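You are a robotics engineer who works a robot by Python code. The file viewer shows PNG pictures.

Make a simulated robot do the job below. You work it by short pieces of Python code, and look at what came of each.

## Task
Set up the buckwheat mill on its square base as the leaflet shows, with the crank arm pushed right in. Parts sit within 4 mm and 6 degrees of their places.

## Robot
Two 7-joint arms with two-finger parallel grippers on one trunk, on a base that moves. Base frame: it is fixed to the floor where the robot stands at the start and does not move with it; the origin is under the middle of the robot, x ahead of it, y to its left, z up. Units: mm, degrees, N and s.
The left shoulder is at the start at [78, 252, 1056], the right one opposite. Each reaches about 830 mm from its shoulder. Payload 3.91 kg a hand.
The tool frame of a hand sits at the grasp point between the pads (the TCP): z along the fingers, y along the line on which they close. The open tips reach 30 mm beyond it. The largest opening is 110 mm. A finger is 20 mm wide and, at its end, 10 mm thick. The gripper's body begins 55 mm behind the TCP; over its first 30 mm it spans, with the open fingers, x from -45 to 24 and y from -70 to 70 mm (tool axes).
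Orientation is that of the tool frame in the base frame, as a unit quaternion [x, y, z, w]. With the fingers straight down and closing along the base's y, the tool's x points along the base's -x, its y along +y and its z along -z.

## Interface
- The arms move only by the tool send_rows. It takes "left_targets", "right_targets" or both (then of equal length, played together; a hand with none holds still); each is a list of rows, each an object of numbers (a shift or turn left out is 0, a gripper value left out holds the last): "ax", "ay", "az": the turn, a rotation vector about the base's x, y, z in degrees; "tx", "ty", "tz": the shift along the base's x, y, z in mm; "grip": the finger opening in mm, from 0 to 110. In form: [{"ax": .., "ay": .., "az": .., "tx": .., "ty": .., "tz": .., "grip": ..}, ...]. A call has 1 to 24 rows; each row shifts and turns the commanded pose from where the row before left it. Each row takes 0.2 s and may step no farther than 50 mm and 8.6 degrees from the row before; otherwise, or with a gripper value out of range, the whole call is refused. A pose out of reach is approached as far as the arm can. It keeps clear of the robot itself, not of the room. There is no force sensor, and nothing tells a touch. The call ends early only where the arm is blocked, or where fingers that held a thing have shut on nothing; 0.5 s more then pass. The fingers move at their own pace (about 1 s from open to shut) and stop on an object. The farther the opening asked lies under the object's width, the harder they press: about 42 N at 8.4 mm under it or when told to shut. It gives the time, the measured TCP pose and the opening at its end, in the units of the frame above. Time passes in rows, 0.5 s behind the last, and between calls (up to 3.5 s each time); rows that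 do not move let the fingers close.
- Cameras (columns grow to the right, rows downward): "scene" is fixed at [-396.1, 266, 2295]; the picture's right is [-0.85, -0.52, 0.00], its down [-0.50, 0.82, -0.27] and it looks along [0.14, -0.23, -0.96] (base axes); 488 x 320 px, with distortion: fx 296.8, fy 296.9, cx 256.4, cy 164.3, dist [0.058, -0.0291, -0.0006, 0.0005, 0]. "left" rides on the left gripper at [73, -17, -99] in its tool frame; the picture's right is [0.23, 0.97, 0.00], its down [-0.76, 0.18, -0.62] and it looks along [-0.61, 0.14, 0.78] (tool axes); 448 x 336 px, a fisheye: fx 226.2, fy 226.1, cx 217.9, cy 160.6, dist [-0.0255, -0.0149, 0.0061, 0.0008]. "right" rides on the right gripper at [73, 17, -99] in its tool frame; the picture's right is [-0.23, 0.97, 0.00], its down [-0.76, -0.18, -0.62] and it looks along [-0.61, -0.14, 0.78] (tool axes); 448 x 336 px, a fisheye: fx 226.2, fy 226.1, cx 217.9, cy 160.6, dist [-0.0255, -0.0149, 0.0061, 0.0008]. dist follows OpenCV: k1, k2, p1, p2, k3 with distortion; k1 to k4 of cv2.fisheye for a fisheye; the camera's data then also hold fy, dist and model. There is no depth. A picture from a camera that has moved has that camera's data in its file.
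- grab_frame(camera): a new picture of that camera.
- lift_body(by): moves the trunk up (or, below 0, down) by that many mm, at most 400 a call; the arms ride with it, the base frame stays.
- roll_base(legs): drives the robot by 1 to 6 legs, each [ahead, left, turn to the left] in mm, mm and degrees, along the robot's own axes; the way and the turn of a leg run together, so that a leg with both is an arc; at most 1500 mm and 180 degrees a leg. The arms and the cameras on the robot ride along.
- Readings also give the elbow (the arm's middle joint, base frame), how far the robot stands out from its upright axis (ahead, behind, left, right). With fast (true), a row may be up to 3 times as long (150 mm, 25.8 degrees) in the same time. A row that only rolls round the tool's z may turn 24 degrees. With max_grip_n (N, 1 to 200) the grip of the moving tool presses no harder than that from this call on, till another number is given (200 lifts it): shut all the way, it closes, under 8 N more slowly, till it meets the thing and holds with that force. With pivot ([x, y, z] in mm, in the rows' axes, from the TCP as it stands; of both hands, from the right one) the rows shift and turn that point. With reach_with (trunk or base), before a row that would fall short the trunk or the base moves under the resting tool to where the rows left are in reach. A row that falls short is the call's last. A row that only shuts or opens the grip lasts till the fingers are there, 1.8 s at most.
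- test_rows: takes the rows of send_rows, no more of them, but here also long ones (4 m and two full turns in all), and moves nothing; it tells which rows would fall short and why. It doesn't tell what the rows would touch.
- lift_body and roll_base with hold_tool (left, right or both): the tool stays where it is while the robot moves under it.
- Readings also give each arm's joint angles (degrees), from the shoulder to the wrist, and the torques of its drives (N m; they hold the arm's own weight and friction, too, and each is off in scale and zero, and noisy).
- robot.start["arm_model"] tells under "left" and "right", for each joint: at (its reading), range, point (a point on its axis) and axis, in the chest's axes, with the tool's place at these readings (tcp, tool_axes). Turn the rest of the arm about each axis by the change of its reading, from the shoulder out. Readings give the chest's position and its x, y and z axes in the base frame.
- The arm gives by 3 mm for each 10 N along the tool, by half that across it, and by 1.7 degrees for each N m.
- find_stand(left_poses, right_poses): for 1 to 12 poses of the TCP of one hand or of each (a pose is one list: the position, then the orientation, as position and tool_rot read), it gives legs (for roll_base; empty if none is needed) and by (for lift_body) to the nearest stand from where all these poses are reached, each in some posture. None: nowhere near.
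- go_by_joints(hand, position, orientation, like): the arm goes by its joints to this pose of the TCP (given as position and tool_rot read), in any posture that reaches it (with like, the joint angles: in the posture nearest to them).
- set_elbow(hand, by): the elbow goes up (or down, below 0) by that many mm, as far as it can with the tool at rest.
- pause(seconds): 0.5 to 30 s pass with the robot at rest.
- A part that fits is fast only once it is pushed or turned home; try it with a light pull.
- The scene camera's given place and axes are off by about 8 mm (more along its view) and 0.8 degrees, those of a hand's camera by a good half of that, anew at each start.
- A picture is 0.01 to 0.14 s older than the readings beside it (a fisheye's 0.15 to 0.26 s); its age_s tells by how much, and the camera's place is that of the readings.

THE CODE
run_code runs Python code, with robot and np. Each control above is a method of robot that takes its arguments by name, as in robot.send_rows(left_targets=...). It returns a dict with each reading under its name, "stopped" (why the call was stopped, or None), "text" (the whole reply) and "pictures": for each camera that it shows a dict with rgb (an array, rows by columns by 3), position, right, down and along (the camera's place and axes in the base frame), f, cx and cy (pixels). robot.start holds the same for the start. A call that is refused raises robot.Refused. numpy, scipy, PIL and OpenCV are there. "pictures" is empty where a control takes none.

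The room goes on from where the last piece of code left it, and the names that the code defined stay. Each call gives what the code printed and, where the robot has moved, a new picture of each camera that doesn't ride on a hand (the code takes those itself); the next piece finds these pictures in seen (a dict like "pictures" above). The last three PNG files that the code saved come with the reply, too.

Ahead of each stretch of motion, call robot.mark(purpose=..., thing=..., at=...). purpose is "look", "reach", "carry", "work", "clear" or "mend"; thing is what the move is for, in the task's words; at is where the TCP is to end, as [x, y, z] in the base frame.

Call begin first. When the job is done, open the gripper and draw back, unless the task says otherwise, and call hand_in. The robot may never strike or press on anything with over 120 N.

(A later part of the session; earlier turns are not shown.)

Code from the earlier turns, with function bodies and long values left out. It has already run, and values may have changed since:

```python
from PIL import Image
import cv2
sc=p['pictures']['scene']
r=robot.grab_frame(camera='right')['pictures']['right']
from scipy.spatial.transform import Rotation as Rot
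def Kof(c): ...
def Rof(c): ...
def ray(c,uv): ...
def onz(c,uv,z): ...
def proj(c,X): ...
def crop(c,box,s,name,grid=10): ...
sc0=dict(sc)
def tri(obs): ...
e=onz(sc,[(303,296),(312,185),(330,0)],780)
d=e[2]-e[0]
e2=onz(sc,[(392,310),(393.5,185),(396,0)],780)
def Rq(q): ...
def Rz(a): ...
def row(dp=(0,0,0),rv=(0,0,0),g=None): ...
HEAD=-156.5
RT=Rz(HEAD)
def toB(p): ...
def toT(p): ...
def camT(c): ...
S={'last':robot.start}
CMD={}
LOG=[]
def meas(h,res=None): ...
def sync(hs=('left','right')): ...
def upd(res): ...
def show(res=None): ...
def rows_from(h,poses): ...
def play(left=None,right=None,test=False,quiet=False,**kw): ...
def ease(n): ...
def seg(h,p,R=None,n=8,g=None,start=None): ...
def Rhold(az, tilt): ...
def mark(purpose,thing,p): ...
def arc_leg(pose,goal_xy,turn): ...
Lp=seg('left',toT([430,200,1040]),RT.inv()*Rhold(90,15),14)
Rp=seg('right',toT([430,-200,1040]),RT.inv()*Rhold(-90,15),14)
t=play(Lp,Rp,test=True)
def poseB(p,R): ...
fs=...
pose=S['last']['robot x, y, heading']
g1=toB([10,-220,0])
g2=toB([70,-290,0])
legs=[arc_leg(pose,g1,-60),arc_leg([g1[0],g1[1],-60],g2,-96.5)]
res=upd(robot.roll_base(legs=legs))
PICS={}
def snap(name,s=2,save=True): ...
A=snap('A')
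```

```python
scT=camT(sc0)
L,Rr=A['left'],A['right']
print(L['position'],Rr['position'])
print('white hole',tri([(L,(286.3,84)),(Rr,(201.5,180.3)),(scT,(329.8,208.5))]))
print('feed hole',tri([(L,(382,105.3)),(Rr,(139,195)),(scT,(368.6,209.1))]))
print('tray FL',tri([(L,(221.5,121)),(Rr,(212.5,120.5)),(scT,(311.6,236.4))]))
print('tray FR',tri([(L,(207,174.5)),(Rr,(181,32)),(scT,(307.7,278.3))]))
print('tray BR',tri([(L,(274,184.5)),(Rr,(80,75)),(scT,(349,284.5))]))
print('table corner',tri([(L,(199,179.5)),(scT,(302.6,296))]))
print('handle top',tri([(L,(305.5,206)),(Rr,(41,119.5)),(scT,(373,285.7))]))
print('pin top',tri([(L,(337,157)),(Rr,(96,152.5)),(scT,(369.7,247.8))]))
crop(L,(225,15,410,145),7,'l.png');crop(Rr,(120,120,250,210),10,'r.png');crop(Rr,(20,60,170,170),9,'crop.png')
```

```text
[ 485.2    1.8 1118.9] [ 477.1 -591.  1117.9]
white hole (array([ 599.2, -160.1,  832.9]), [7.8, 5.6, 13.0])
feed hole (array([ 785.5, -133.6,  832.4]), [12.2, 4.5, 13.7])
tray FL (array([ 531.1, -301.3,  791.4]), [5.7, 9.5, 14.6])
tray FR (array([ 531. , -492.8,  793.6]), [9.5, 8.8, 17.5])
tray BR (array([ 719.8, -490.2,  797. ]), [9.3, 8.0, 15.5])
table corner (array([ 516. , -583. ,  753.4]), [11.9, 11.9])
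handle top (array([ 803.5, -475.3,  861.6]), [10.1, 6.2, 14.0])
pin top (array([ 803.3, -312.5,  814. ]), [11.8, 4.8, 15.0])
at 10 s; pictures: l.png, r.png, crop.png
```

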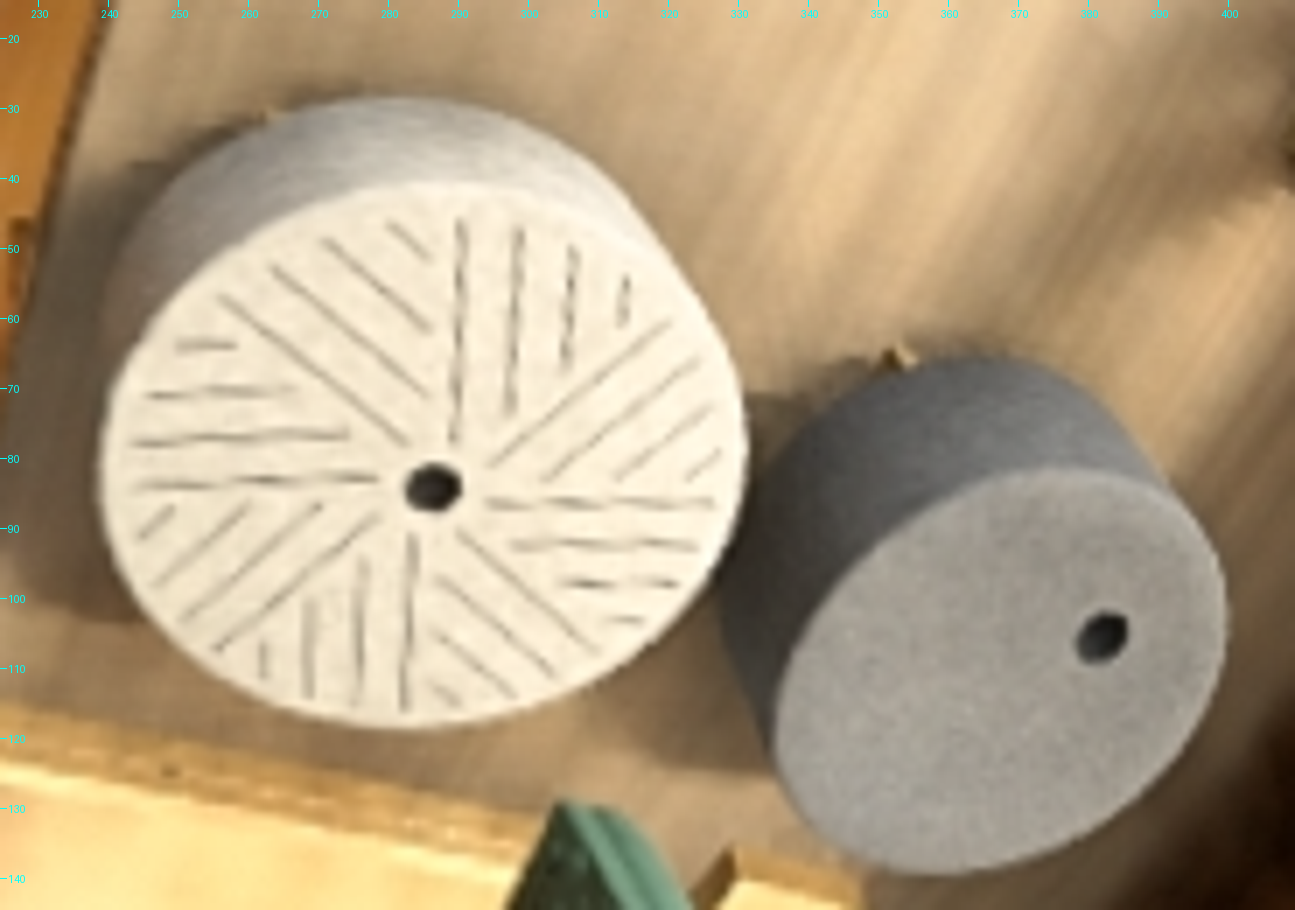

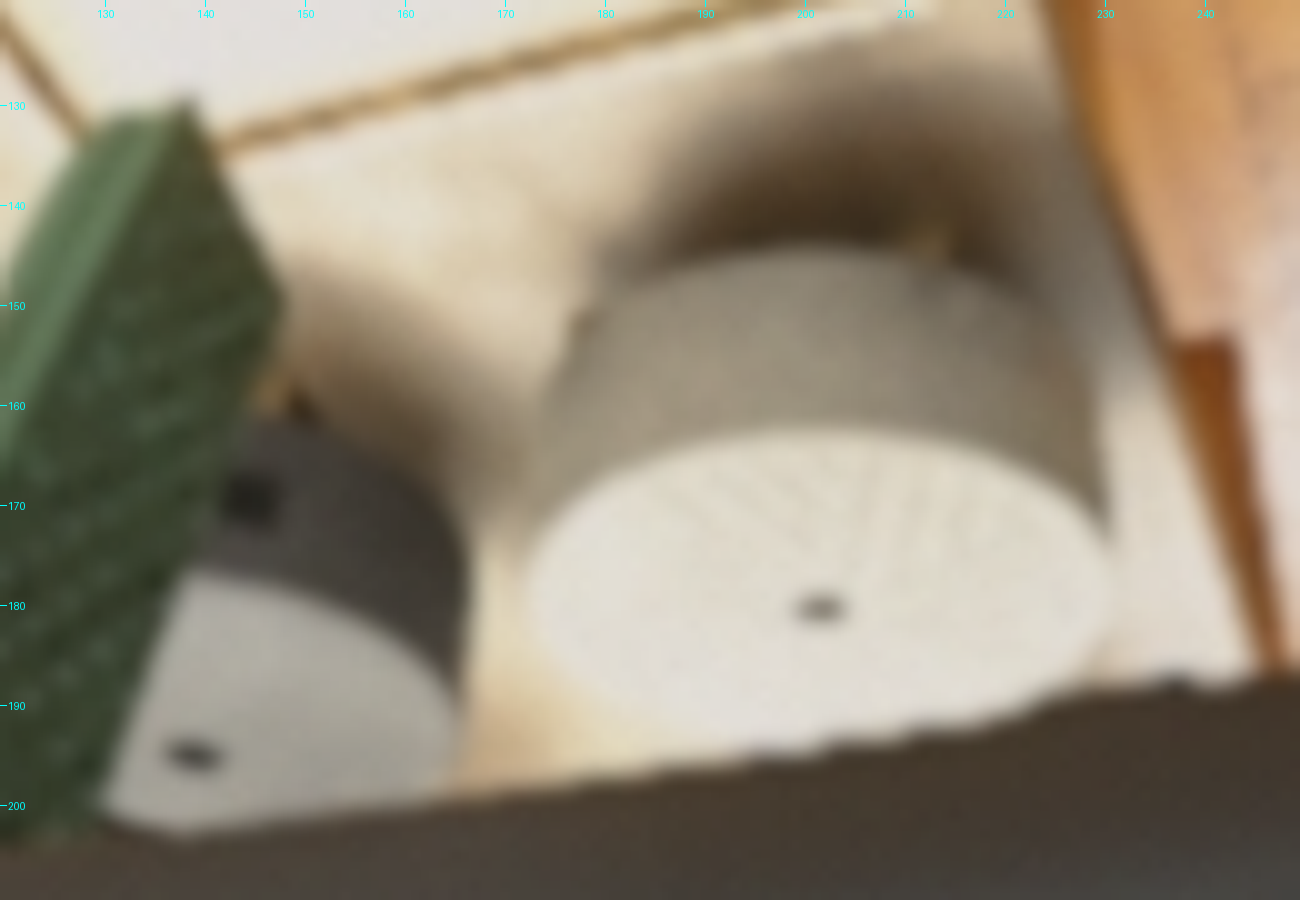

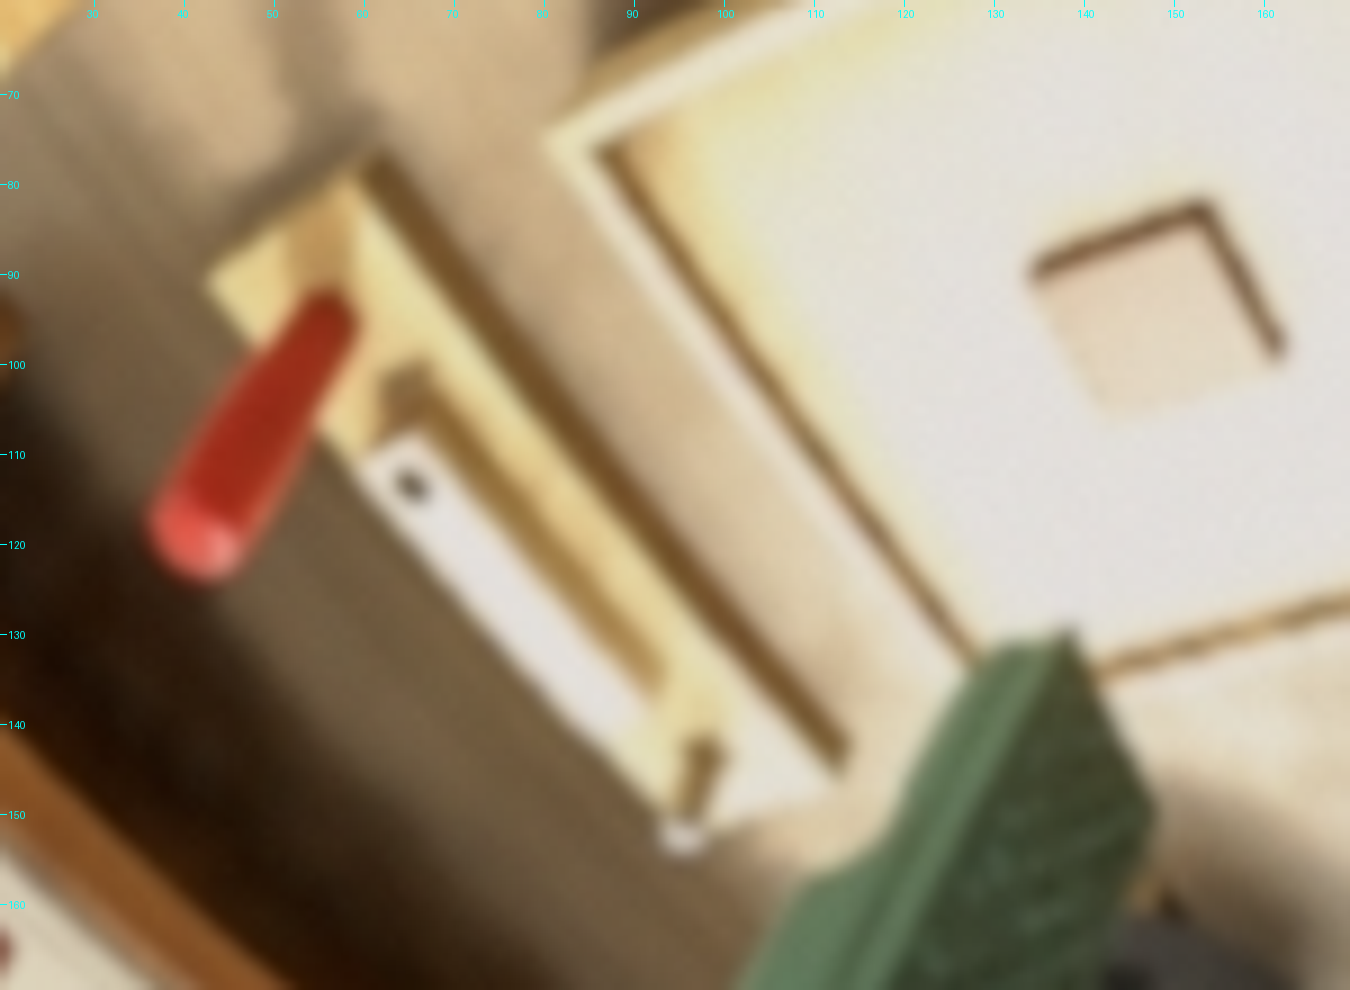

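```python
from PIL import ImageDraw
def rect(c,z,u0,u1,v0,v1,s=4,name=None,grid=20):
    # top view: up = +u, left = +v
    U=u1-(np.arange(int((u1-u0)*s))+.5)/s; V=v1-(np.arange(int((v1-v0)*s))+.5)/s
    UU,VV=np.meshgrid(U,V,indexing='ij'); X=np.c_[UU.ravel(),VV.ravel(),np.full(UU.size,z)]
    p=proj(c,X).astype(np.float32).reshape(UU.shape+(2,))
    im=Image.fromarray(cv2.remap(c['rgb'],p[...,0],p[...,1],cv2.INTER_CUBIC)); d=ImageDraw.Draw(im)
    if grid:
        for u in range(int(u0//grid+1)*grid,int(u1),grid): y=(u1-u)*s; d.line([(0,y),(6,y)],fill='blue'); d.text((8,y-5),str(u),fill='blue')
        for v in range(int(v0//grid+1)*grid,int(v1),grid): x=(v1-v)*s; d.line([(x,0),(x,6)],fill='blue'); d.text((x-10,8),str(v),fill='blue')
    if name: im.save(name)
    return im
rect(L,838,500,860,-290,-40,3,'l.png')
rect(scT,770,480,1000,-620,200,1.5,'crop.png',50)
def plane_view(c,O,ex,ey,w,h,s,name=None):
    a=(np.arange(int(w*s))+.5)/s;b=(np.arange(int(h*s))+.5)/s
    AA,BB=np.meshgrid(a,b);X=np.array(O)+AA.reshape(-1,1)*np.array(ex)+BB.reshape(-1,1)*np.array(ey)
    p=proj(c,X).astype(np.float32).reshape(AA.shape+(2,))
    im=Image.fromarray(cv2.remap(c['rgb'],p[...,0],p[...,1],cv2.INTER_CUBIC))
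    if name: im.save(name)
    return im
print('leaflet pts',tri([(L,(399,217)),(Rr,(61.5,228)),(scT,(413,241.5))]),tri([(L,(404.5,235)),(Rr,(50.5,242)),(scT,(423.5,244.7))]),tri([(L,(397,270)),(Rr,(18.5,256)),(scT,(444,264))]))
a=crop(L,(360,130,448,310),6,None,0).rotate(135,expand=True);b=crop(Rr,(0,140,90,320),6,None,0).rotate(-150,expand=True)
im=Image.new('RGB',(a.width+b.width,max(a.height,b.height)));im.paste(a,(0,0));im.paste(b,(a.width,0));im.save('r.png')
for lp,rp in [([poseB([600,-95,840],Rhold(90,15))],[poseB([600,-225,840],Rhold(-90,15))]),
  ([poseB([600,-95,840],Rhold(90,15)),poseB([735,-110,840],Rhold(123,15)),poseB([805,-110,840],Rhold(57,15)),poseB([610,-340,900],Rhold(123,15)),poseB([610,-340,900],Rhold(57,15))],[poseB([600,-225,840],Rhold(-90,15)),poseB([805,-220,840],Rhold(-57,15)),poseB([800,-480,850],Rhold(180,0)),poseB([800,-400,810],Rhold(-90,0))])]:
    print(robot.find_stand(left_poses=lp,right_poses=rp)['text'])
```

```text
leaflet pts (array([ 916.6, -268.6,  978.4]), [11.9, 1.8, 10.7]) (array([ 938.6, -278.4, 1017.7]), [11.8, 1.4, 11.0]) (array([ 977.6, -342.7, 1082.3]), [13.4, 4.8, 11.8])
legs: [[0.0, 75.0, 0.0]]
by: 0.0
legs: [[225.0, 150.0, 0.0]]
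by: 100.0
at 10 s; pictures: scene, l.png, crop.png
```

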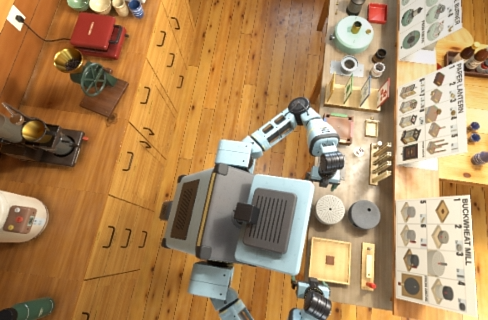

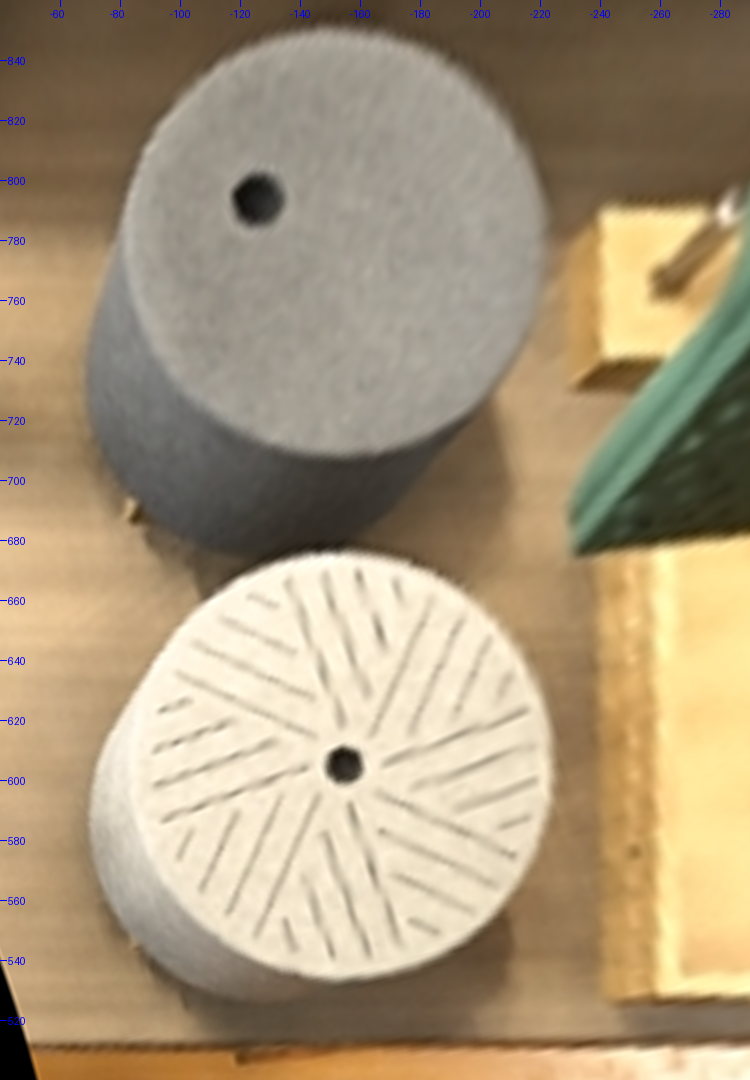

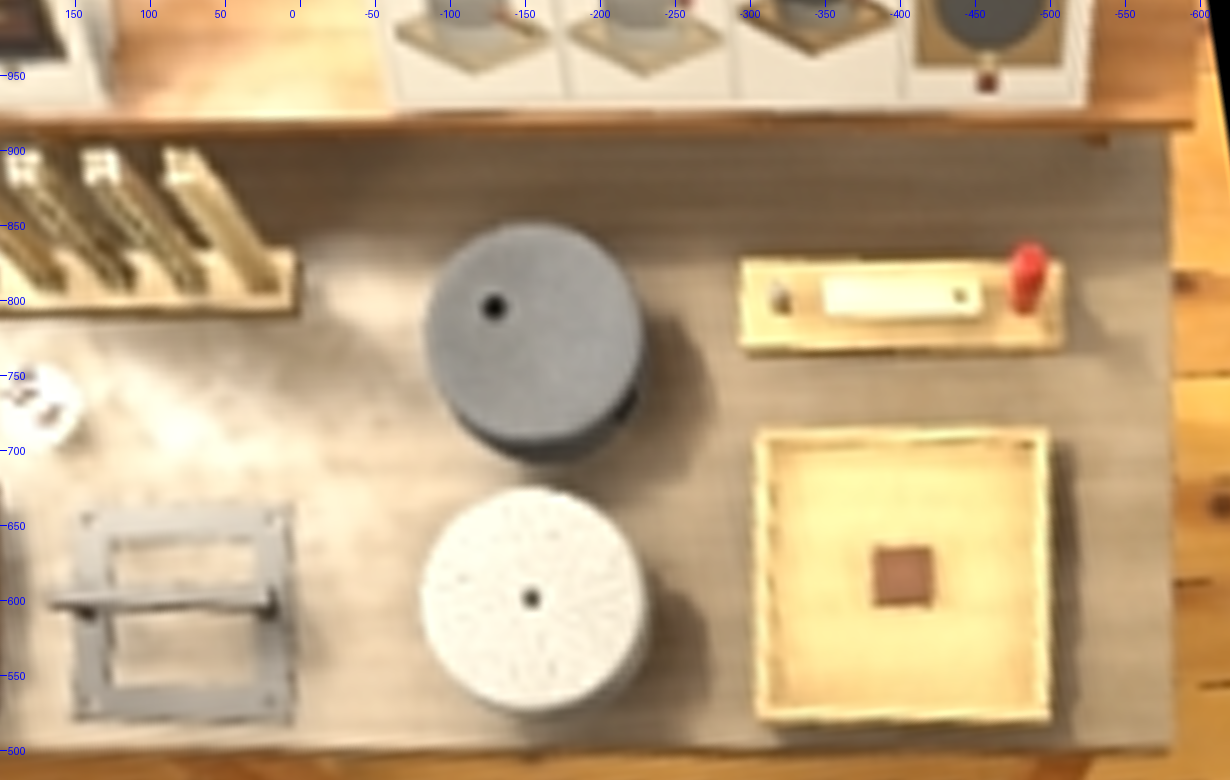

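```python
for h in ('left','right'):
    p,R=meas(h); c=A[h]
    print(h,R.inv().apply(c['position']-p), (R.inv().as_matrix()@Rof(c)).round(4).tolist())
    pts=[[x,y,30] for y in (-55,55) for x in (10,-10)]+[[24,-70,-55],[24,70,-55],[24,-60,-55],[24,60,-55]]
    print(proj(c,p+R.apply(pts)))
a=crop(L,(10,80,150,240),6,None);b=crop(L,(280,115,420,275),6,None)
def hcat(ims,name):
    im=Image.new('RGB',(sum(i.width for i in ims),max(i.height for i in ims)));x=0
    for i in ims: im.paste(i,(x,0));x+=i.width
    im.save(name)
hcat([a,b],'l2.png')
hcat([crop(Rr,(40,110,180,270),6,None),crop(Rr,(280,80,420,240),6,None)],'r2.png')
```

```text
left [  71.6  -17.7 -100.2] [[0.2275, -0.7627, -0.6054], [0.9737, 0.177, 0.1429], [-0.0017, -0.6221, 0.783]]
[[138.8  97.1]
 [137.3 123.5]
 [298.8 130.3]
 [288.  152.6]
 [ 34.7 157.3]
 [385.6 213.9]
 [ 55.4 162.7]
 [373.  213.1]]
right [  73.2   17.3 -100.6] [[-0.228, -0.7615, -0.6068], [0.9737, -0.1778, -0.1427], [0.0007, -0.6233, 0.782]]
[[138.4 131.6]
 [149.1 153.7]
 [297.5  98.6]
 [298.9 124.7]
 [ 53.  215.6]
 [400.2 159.7]
 [ 65.8 214.8]
 [379.7 165.1]]
at 10 s; pictures: l2.png, r2.png
```

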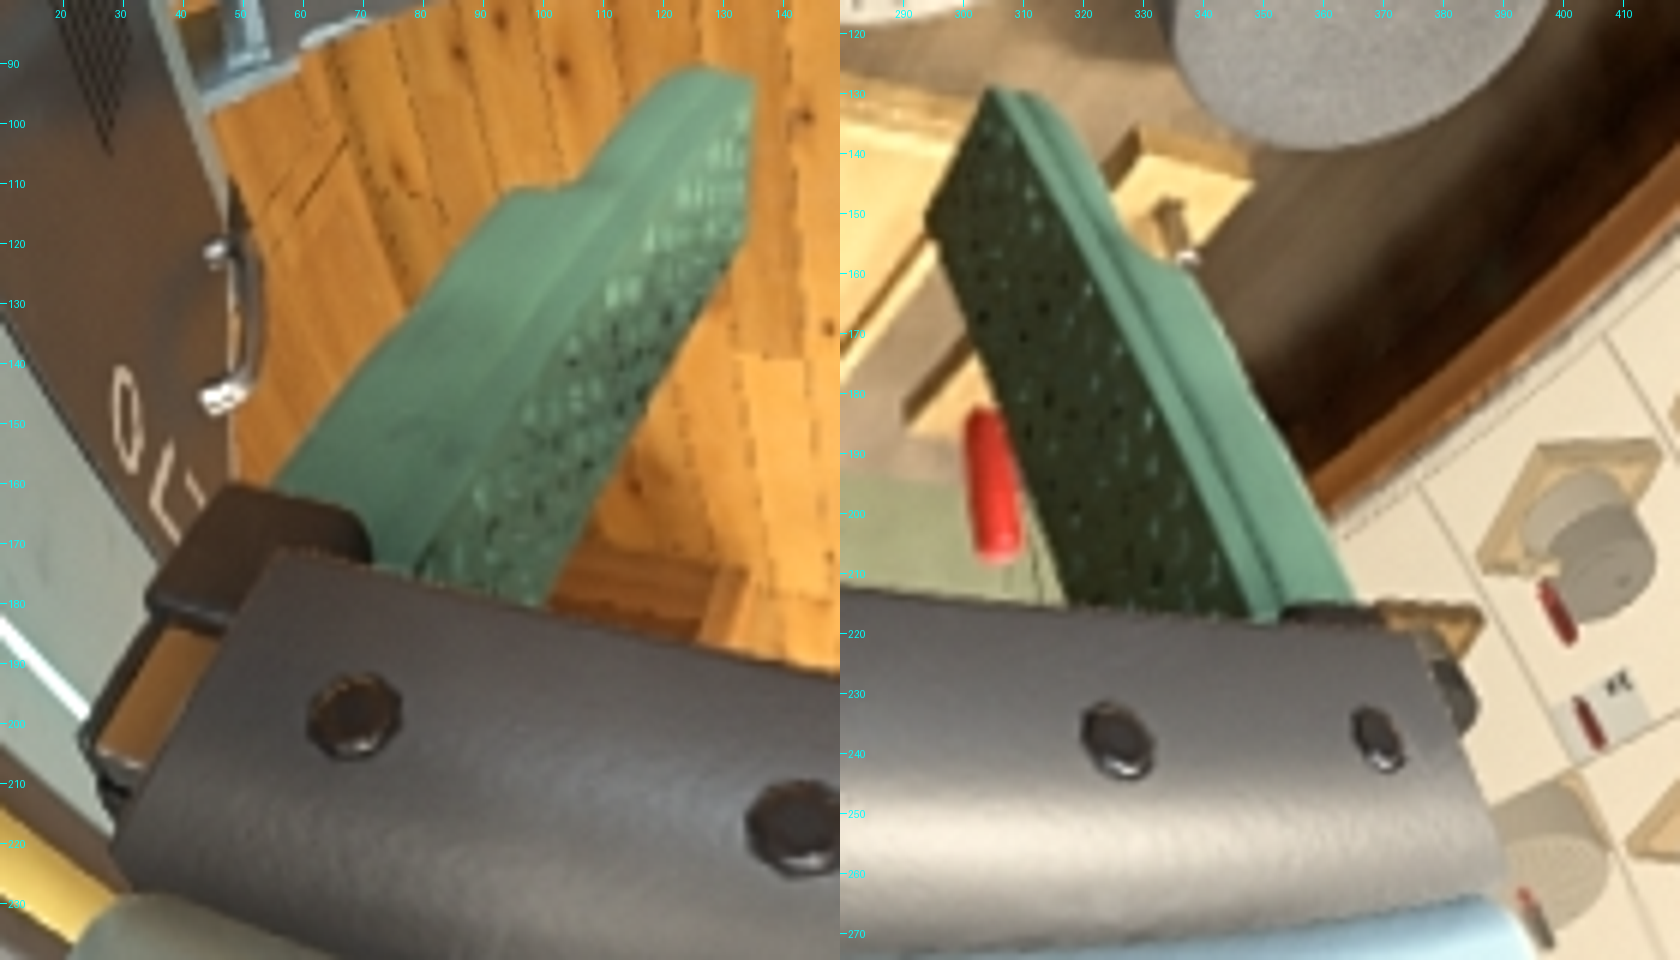

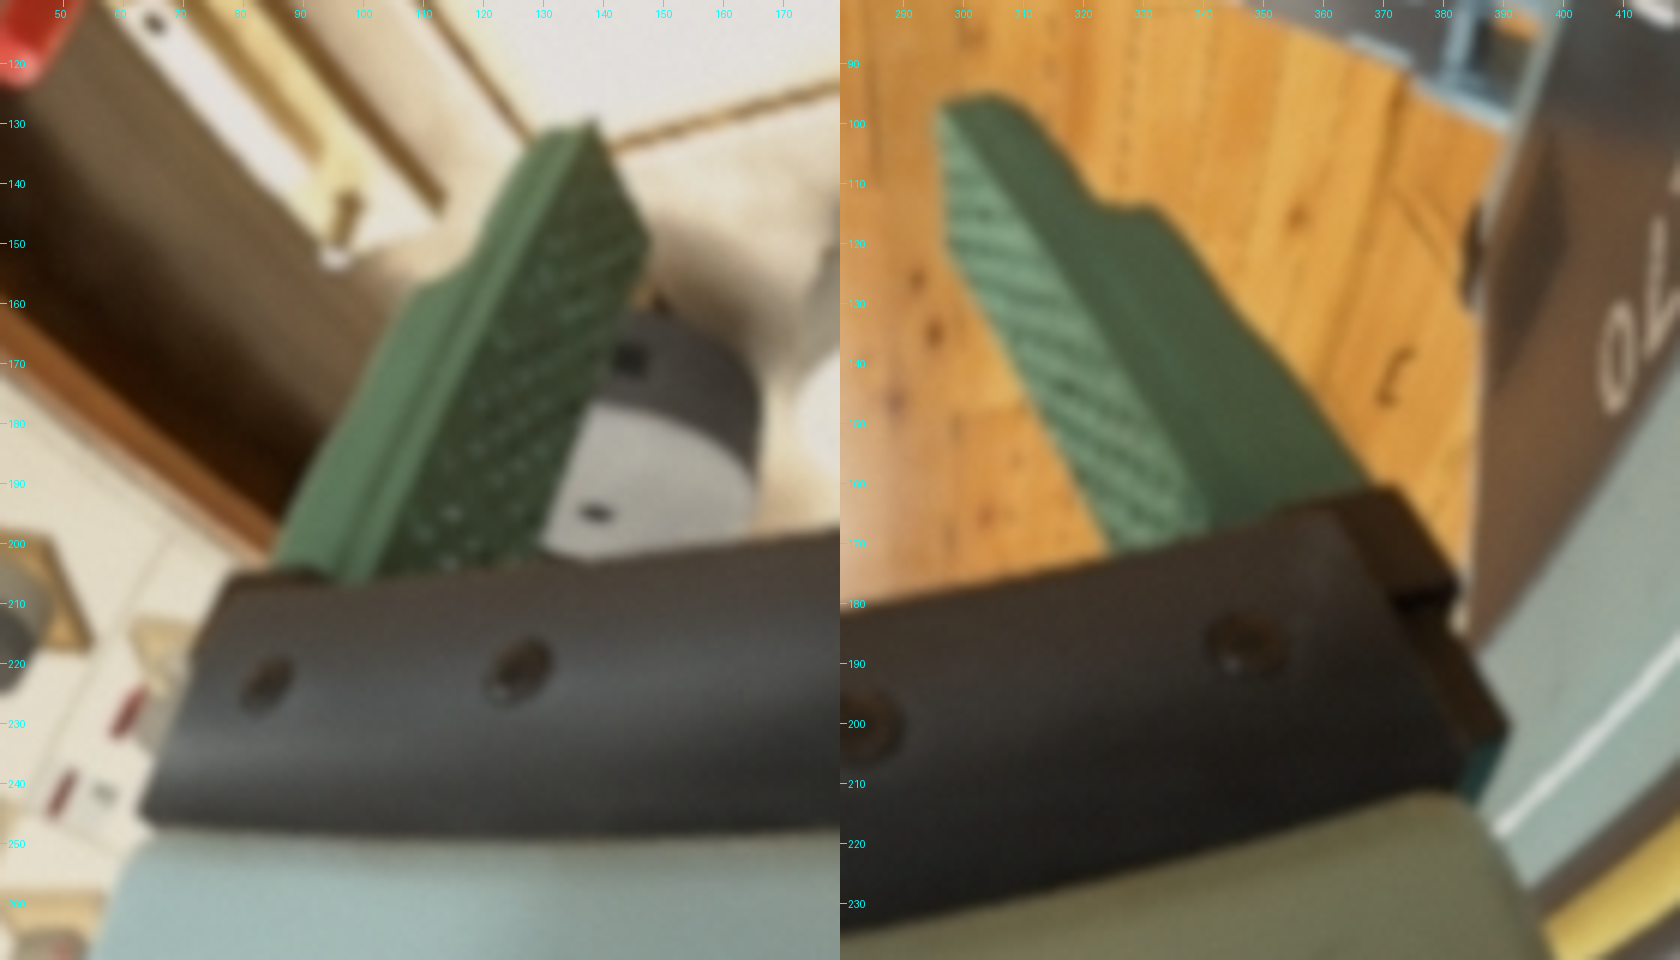

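View /workdir/runs/start0/r.png

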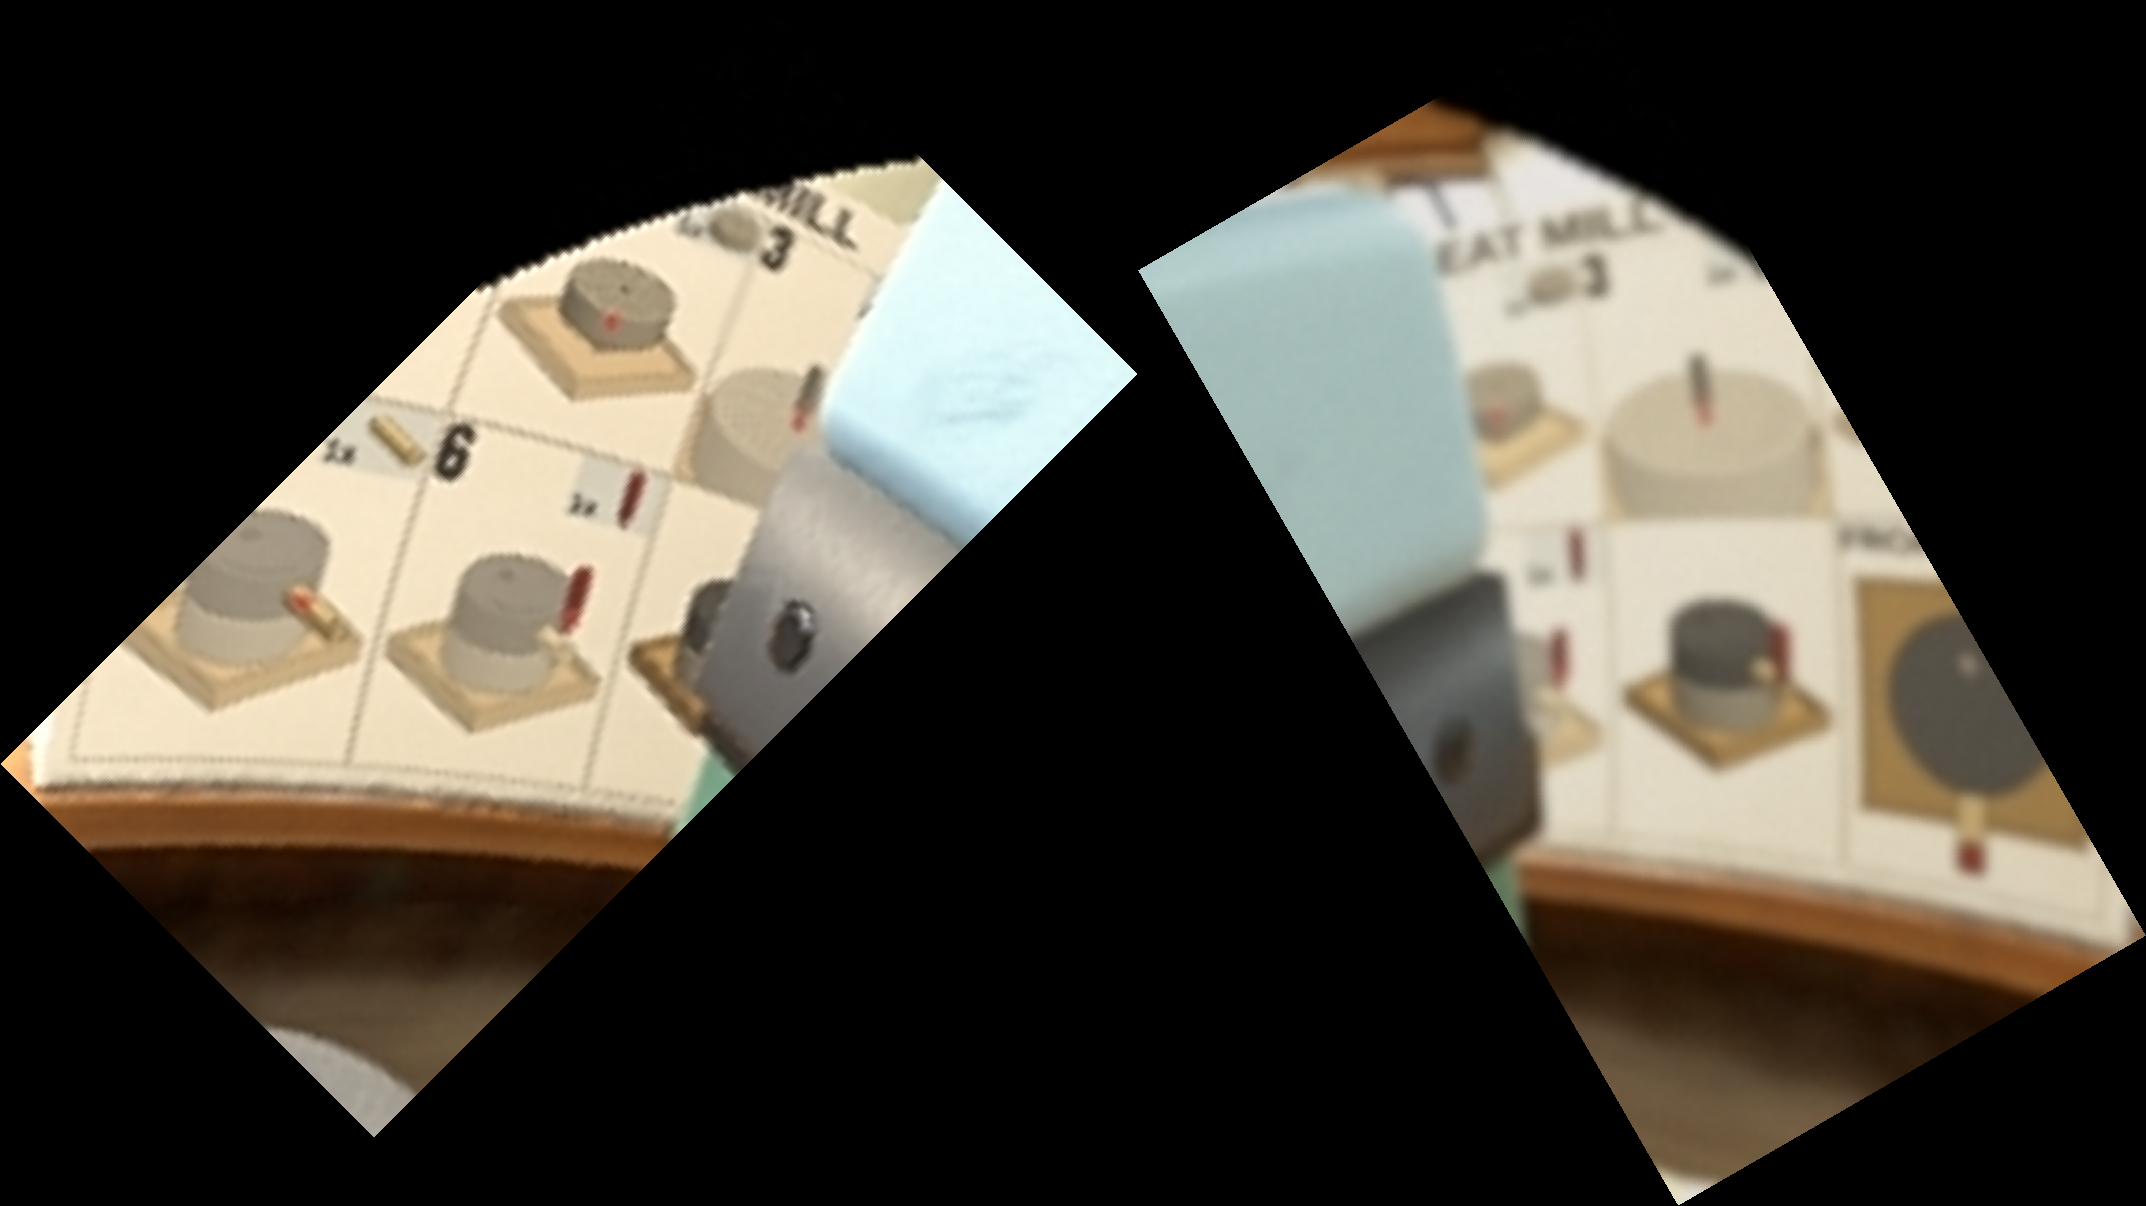

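```python
for z in (100,150,200,250):
    print(z,'hub R leg',onz(L,(124,45),z),'hub L leg',onz(Rr,(311,48),z),'caster L',onz(L,(152,17),z-80),'caster R',onz(Rr,(283,22),z-80))
print('leg link',tri([(L,(76,61)),(Rr,(343,8))]))
print('torso handle',tri([(L,(47,145)),(Rr,(410,59))]),tri([(L,(46,121)),(Rr,(415,80))]))
print('table legs',onz(scT,[(294,274),(303,180)],0))
lp=[poseB([605,-96,836],Rhold(90,15)),poseB([780,-93,838],Rhold(90,15)),poseB([615,-340,830],Rhold(90,15)),poseB([668,-372,890],Rhold(28,15))]
rp=[poseB([605,-216,836],Rhold(-90,15)),poseB([780,-213,838],Rhold(-90,15)),poseB([615,-460,830],Rhold(-90,15)),poseB([562,-428,890],Rhold(-152,15))]
for idx in ([0,2],[1],[3],[0,1,2],[0,1,2,3]):
    print(idx,robot.find_stand(left_poses=[lp[i] for i in idx],right_poses=[rp[i] for i in idx])['text'])
```

```text
100 hub R leg [  44.4 -511.1  100. ] hub L leg [ 57.4 -46.5 100. ] caster L [ 163.7 -370.2   20. ] caster R [ 174.9 -180.4   20. ]
150 hub R leg [  66.  -485.9  150. ] hub L leg [ 78.  -73.3 150. ] caster L [ 178.4 -353.3   70. ] caster R [ 188.6 -199.1   70. ]
200 hub R leg [  87.6 -460.7  200. ] hub L leg [  98.7 -100.   200. ] caster L [ 193.  -336.4  120. ] caster R [ 202.4 -217.8  120. ]
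250 hub R leg [ 109.2 -435.6  250. ] hub L leg [ 119.3 -126.7  250. ] caster L [ 207.6 -319.4  170. ] caster R [ 216.2 -236.5  170. ]
leg link (array([  54.2, -381.9,  485.1]), [37.5, 37.5])
torso handle (array([ 127.5, -408.4,  839.1]), [12.6, 12.6]) (array([ 109. , -358.2,  823. ]), [11.3, 11.3])
table legs [[ 550.1 -535.5    0. ]
 [ 549.7  165.9    0. ]]
[0, 2] legs: [[75.0, 0.0, 0.0]]
by: 0.0
[1] legs: [[150.0, 150.0, 0.0]]
by: 0.0
[3] legs: [[150.0, -75.0, 0.0]]
by: 0.0
[0, 1, 2] legs: [[150.0, 150.0, 0.0]]
by: 0.0
[0, 1, 2, 3] legs: [[225.0, 150.0, 0.0], [0.0, 0.0, -15.0]]
by: 100.0
at 10 s; pictures: scene
```

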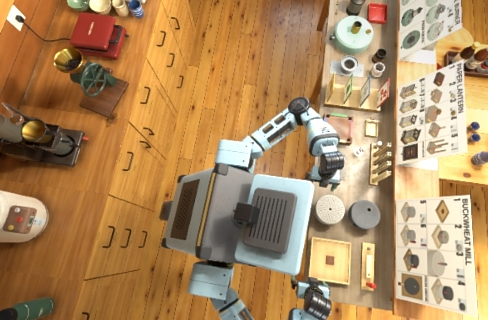

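```python
from scipy.optimize import least_squares
AM=robot.start['arm_model']
def rodr(a,t):
    K=np.array([[0,-a[2],a[1]],[a[2],0,-a[0]],[-a[1],a[0],0]]);return np.eye(3)+np.sin(t)*K+(1-np.cos(t))*K@K
def fk(h,q):
    m=AM[h];R=np.eye(3);t=np.zeros(3);P=[];Ax=[]
    for i in range(7):
        a=np.array(m['axis'][i]);a=a/np.linalg.norm(a);p=np.array(m['point'][i])
        P.append(R@p+t);Ax.append(R@a)
        Ri=rodr(a,np.radians(q[i]-m['at'][i])); t=t+R@(p-Ri@p); R=R@Ri
    return R@np.array(m['tcp'])+t,R@np.array(m['tool_axes']).T,np.array(P),np.array(Ax)
def chestT(res=None):
    res=res or S['last']; return toT(res['chest position']),RT.inv().as_matrix()@np.array(res['chest axes']).T
def chest_at(u,v,hd=0,z=1067,tilt=32.6):
    Rm=(Rz(hd)*Rot.from_euler('y',tilt,degrees=True)).as_matrix(); return np.array([u,v,z])+Rz(hd).apply([60.5,0,0]),Rm
def ik(h,p,R,ch,q0=None):
    cp,cR=ch; pc=cR.T@(np.array(p,float)-cp); Rc=cR.T@R.as_matrix(); rg=np.array(AM[h]['range']); mid=rg.mean(1); half=(rg[:,1]-rg[:,0])/2
    q0=np.clip(np.array(S['last'][h+'_joint angles'] if q0 is None else q0,float),rg[:,0]+.1,rg[:,1]-.1)
    def f(q):
        a,b,_,_=fk(h,q); return np.r_[a-pc,Rot.from_matrix(b@Rc.T).as_rotvec(degrees=True)*3,1.0*((q-mid)/half)**5,0.002*(q-q0)]
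    s=least_squares(f,q0,bounds=(rg[:,0],rg[:,1]),max_nfev=60)
    return s.x,np.linalg.norm(s.fun[:6]),np.min(np.minimum(s.x-rg[:,0],rg[:,1]-s.x))
cp,cR=chestT()
for h in ('left','right'):
    a,b,P,Ax=fk(h,S['last'][h+'_joint angles']); print(cp+cR@a,meas(h)[0])
    print((P[4:]-a)@b, (Ax[4:]@b).round(2).tolist())
PL=[([605,-96,836],Rhold(90,15)),([780,-93,838],Rhold(90,15)),([615,-340,830],Rhold(90,15)),([668,-372,890],Rhold(28,15)),([803,-318,830],Rhold(180,0))]
PR=[([605,-216,836],Rhold(-90,15)),([780,-213,838],Rhold(-90,15)),([615,-460,830],Rhold(-90,15)),([562,-428,930],Rhold(-152,15)),([800,-400,810],Rhold(-90,0)),([470,-400,880],Rhold(180,0)),([800,-480,850],Rhold(180,0))]
for st in [(250,-230,0),(290,-230,0),(290,-290,0),(290,-160,-15),(320,-230,0),(230,-400,0)]:
    print(st)
    for h,PP in (('left',PL),('right',PR)):
        for p,R in PP:
            q,e,m=ik(h,p,R,chest_at(*st)); print('  ',h,p,q.round(),round(e,1),round(m))
```

```text
[ 501.4  -94.3 1040.5] [ 501.3  -93.3 1040.3]
[[ 194.   -69.9 -155.9]
 [   0.    -0.1 -190. ]
 [  -0.     0.  -135. ]] [[0.93, -0.33, 0.16], [-0.34, -0.94, 0.0], [0.0, 0.0, -1.0]]
[ 495.4 -493.7 1039.8] [ 495.8 -494.8 1039.3]
[[ 193.1   63.5 -142. ]
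 [  -0.    -0.  -190. ]
 [  -0.    -0.  -135. ]] [[-0.92, -0.3, -0.23], [0.31, -0.95, 0.0], [0.0, 0.0, 1.0]]
(250, -230, 0)
   left [605, -96, 836] [114.  50. -89. 138.  83. -75.  -3.] 0.0 6
   left [780, -93, 838] [117.  39. -88. 100.  93. -76. -30.] 0.0 39
   left [615, -340, 830] [117.   4. -93. 108.  80. -74.  14.] 0.0 27
   left [668, -372, 890] [126.  -7. -91.  78. 108. -83. -68.] 0.0 16
   left [803, -318, 830] [122.  -7. -96.  59.  92. -85.  67.] 0.0 16
   right [605, -216, 836] [117.  21. -92. 124.  80. -75.  14.] 0.0 20
   right [780, -213, 838] [117.  16. -89.  87.  90. -75. -19.] 0.0 39
   right [615, -460, 830] [108.  69. -83. 137.  87. -75. -23.] 0.0 7
   right [562, -428, 930] [137.  58. -89. 144. 102. -86.  58.] 36.3 0
   right [800, -400, 810] [121.  34. -97.  93.  88. -82. -31.] 0.0 33
   right [470, -400, 880] [ 159.   28. -122.  144.  117.  -63.   96.] 61.6 0
   right [800, -480, 850] [126.  45. -97.  96.  92. -85.  51.] 0.0 30
(290, -230, 0)
   left [605, -96, 836] [123.  50. -99. 144.  83. -70.   4.] 4.0 0
   left [780, -93, 838] [116.  43. -88. 109.  91. -75. -24.] 0.0 35
   left [615, -340, 830] [117.   2. -94. 114.  78. -75.  22.] 0.0 25
   left [668, -372, 890] [126.  -6. -91.  87. 107. -82. -61.] 0.0 17
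   left [803, -318, 830] [123.  -4. -97.  72.  92. -83.  75.] 0.0 19
   right [605, -216, 836] [118.  19. -93. 130.  78. -75.  22.] 0.0 14
   right [780, -213, 838] [117.  18. -89.  97.  88. -75. -12.] 0.0 40
   right [615, -460, 830] [103.  72. -79. 144.  86. -76. -20.] 2.2 0
   right [562, -428, 930] [148.  55. -99. 144. 110. -82.  59.] 62.1 0
   right [800, -400, 810] [121.  38. -98. 103.  87. -82. -24.] 0.0 33
   right [470, -400, 880] [ 166.   15. -125.  144.  127.  -55.   95.] 84.6 0
   right [800, -480, 850] [126.  50. -97. 106.  91. -85.  56.] 0.0 30
(290, -290, 0)
   left [605, -96, 836] [ 132.   63. -110.  144.   89.  -66.  -11.] 10.4 0
   left [780, -93, 838] [116.  52. -87. 111.  93. -76. -32.] 0.0 33
   left [615, -340, 830] [118.  13. -94. 124.  78. -75.  22.] 0.0 20
   left [668, -372, 890] [126.   5. -91.  98. 107. -81. -60.] 0.0 28
   left [803, -318, 830] [124.   7. -98.  83.  93. -82.  76.] 0.0 30
   right [605, -216, 836] [118.   8. -94. 121.  78. -75.  24.] 0.0 23
   right [780, -213, 838] [118.   8. -90.  89.  88. -75. -10.] 0.0 31
   right [615, -460, 830] [110.  59. -87. 144.  82. -76.  -6.] 1.7 0
   right [562, -428, 930] [149.  37. -97. 144. 106. -78.  77.] 47.6 0
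   right [800, -400, 810] [122.  29. -98. 100.  88. -81. -19.] 0.0 34
   right [470, -400, 880] [ 164.    4. -113.  144.  121.  -53.  114.] 54.3 0
   right [800, -480, 850] [127.  41. -98. 105.  91. -84.  63.] 0.0 31
(290, -160, -15)
   left [605, -96, 836] [ 140.   46. -117.  144.   87.  -59.   19.] 31.3 0
   left [780, -93, 838] [114.  55. -86. 121.  87. -75.  -9.] 0.0 23
   left [615, -340, 830] [118.   6. -94. 113.  76. -75.  33.] 0.0 29
   left [668, -372, 890] [125.   2. -90.  89. 104. -80. -51.] 0.0 25
   left [803, -318, 830] [122.   7. -96.  78.  91. -84.  87.] 0.0 30
   right [605, -216, 836] [117.  17. -93. 126.  83. -75.   4.] 0.0 18
   right [780, -213, 838] [118.   8. -90.  86.  92. -76. -27.] 0.0 31
   right [615, -460, 830] [112.  61. -87. 129.  92. -77. -38.] 0.0 15
   right [562, -428, 930] [131.  59. -83. 144.  98. -85.  43.] 18.7 0
   right [800, -400, 810] [120.  24. -96.  87.  88. -83. -41.] 0.0 32
   right [470, -400, 880] [ 157.   36. -123.  144.  114.  -67.   76.] 56.5 0
   right [800, -480, 850] [125.  33. -97.  88.  92. -85.  39.] 0.0 30
(320, -230, 0)
   left [605, -96, 836] [ 135.   46. -112.  144.   88.  -61.    5.] 23.2 0
   left [780, -93, 838] [116.  45. -88. 116.  89. -75. -20.] 0.0 28
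   left [615, -340, 830] [117.   1. -94. 118.  76. -75.  28.] 0.0 24
   left [668, -372, 890] [126.  -6. -90.  92. 106. -81. -55.] 0.0 17
   left [803, -318, 830] [123.  -2. -97.  80.  92. -83.  82.] 0.0 21
   right [605, -216, 836] [118.  17. -95. 135.  76. -76.  29.] 0.0 9
   right [780, -213, 838] [117.  20. -90. 104.  86. -75.  -6.] 0.0 40
   right [615, -460, 830] [ 66.  66. -39. 144.  87. -92. -22.] 21.9 0
   right [562, -428, 930] [ 156.   51. -106.  144.  117.  -79.   58.] 81.4 0
   right [800, -400, 810] [121.  41. -98. 110.  86. -82. -20.] 0.0 33
   right [470, -400, 880] [ 170.    3. -123.  144.  135.  -50.   97.] 99.8 0
   right [800, -480, 850] [126.  53. -97. 113.  90. -85.  60.] 0.0 30
(230, -400, 0)
   left [605, -96, 836] [106.  80. -80. 132.  93. -76. -40.] 0.0 12
   left [780, -93, 838] [116.  57. -87.  93.  99. -79. -55.] 0.0 36
   left [615, -340, 830] [116.  35. -91. 127.  82. -75.   2.] 0.0 17
   left [668, -372, 890] [128.  22. -93. 102. 109. -83. -74.] 0.0 32
   left [803, -318, 830] [124.  20. -98.  81.  92. -82.  61.] 0.0 33
   right [605, -216, 836] [117.  -9. -91.  92.  82. -75.  11.] 0.0 14
   right [780, -213, 838] [118. -18. -89.  45.  92. -75. -28.] 0.0 5
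   right [615, -460, 830] [115.  35. -90. 127.  82. -75.   2.] 0.0 17
   right [562, -428, 930] [136.  21. -89. 136.  88. -84.  88.] 0.0 8
   right [800, -400, 810] [121.   7. -97.  71.  91. -82. -26.] 0.0 30
   right [470, -400, 880] [133.   6. -94. 135.  96. -81. 129.] 0.0 9
   right [800, -480, 850] [126.  20. -98.  82.  94. -84.  62.] 0.0 31
at 10 s; pictures: none, as the robot has not moved
```

```python
PL2=PL[:4];PR2=PR+[([803,-318,830],Rhold(180,0))]
for u in (160,180,200):
  for v in (-330,-300,-270,-240):
    for hd in (0,-8):
        o=[]
        for h,PP in (('left',PL2),('right',PR2)):
            for p,R in PP:
                q,e,m=ik(h,p,R,chest_at(u,v,hd)); o.append(round(m) if e<1 else -round(e))
        print(u,v,hd,o,min(o))
```

```text
160 -330 0 [24, 36, 38, 29, 26, 8, 27, 12, 28, 8, 30, 16] 8
160 -330 -8 [17, 36, 30, 30, 16, -22, 36, 19, 13, 15, 25, -14] -22
160 -300 0 [23, 36, 39, 24, 32, 16, 26, 10, 28, 4, 30, 22] 4
160 -300 -8 [16, 37, 34, 30, 21, -10, 34, 17, 19, 11, 27, -5] -10
160 -270 0 [24, 37, 34, 18, 37, 22, 26, 8, 29, 1, 30, 28] 1
160 -270 -8 [16, 37, 38, 30, 26, 2, 34, 15, 24, 8, 28, 7] 2
160 -240 0 [24, 37, 29, 12, 38, 27, 26, 7, 29, -4, 30, 28] -4
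160 -240 -8 [17, 38, 39, 26, 31, 10, 34, 14, 29, 6, 27, 15] 6
180 -330 0 [19, 36, 34, 30, 27, 13, 23, 8, 30, 5, 30, 21] 5
180 -330 -8 [13, 37, 26, 31, 17, -11, 31, 16, 19, 11, 27, -2] -11
180 -300 0 [19, 37, 38, 25, 32, 20, 22, 6, 30, 1, 31, 26] 1
180 -300 -8 [12, 37, 30, 31, 22, 1, 30, 13, 24, 8, 28, 8] 1
180 -270 0 [19, 37, 34, 20, 37, 25, 21, 4, 30, -7, 30, 28] -7
180 -270 -8 [12, 38, 34, 31, 27, 9, 29, 11, 28, 5, 28, 15] 5
180 -240 0 [20, 38, 29, 14, 34, 30, 21, 3, 31, -16, 30, 29] -16
180 -240 -8 [13, 38, 39, 27, 32, 15, 29, 10, 30, 2, 28, 20] 2
200 -330 0 [15, 37, 30, 31, 27, 17, 19, 5, 30, 2, 31, 24] 2
200 -330 -8 [9, 37, 22, 32, 17, -1, 27, 12, 23, 8, 30, 7] -1
200 -300 0 [15, 37, 34, 27, 32, 22, 18, 2, 31, -7, 31, 29] -7
200 -300 -8 [8, 38, 26, 32, 22, 7, 25, 9, 28, 5, 29, 14] 5
200 -270 0 [15, 38, 34, 21, 34, 28, 17, 0, 33, -19, 30, 29] -19
200 -270 -8 [8, 38, 30, 32, 27, 13, 25, 7, 29, 1, 30, 19] 1
200 -240 0 [16, 38, 29, 16, 30, 33, 17, -3, 33, -28, 30, 30] -28
200 -240 -8 [9, 39, 35, 28, 32, 19, 25, 6, 31, -4, 29, 24] -4
at 10 s; pictures: none, as the robot has not moved
```

```python
pose=S['last']['robot x, y, heading']
leg=arc_leg(pose,toB([165,-305,0]),HEAD-pose[2]);print(leg)
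mark('reach','light lower millstone',[598,-105,1040])
res=upd(robot.roll_base(legs=[leg])); sync(); show()
print(toT(list(res['robot x, y, heading'][:2])+[0]),res['robot x, y, heading'])
B=snap('B')
```

```text
[97.25538174255766, -18.24493366039561, 0.9000000000000057]
t 11.9 stopped None
left pos [ 593.7 -107.4 1041.8] err [0. 0. 0.] rerr [0. 0. 0.] open 110.0 q [129.2, 52.2, -66.7, 116.3, 112.8, -99.4, -19.8] tau [15.9, -0.03, 11.57, -1.16, 0.1, 0.56, -0.09]
right pos [ 594.  -507.7 1040. ] err [0. 0. 0.] rerr [0. 0. 0.] open 110.2 q [123.4, 50.1, -59.5, 116.2, 110.6, -103.4, -18.2] tau [14.09, 0.26, 6.69, -0.96, 0.32, 0.26, 0.16]
[ 166.8 -309.4    0. ] [-276.3, 217.2, -156.6]
at 12 s; pictures: scene, l.png, r.png
```

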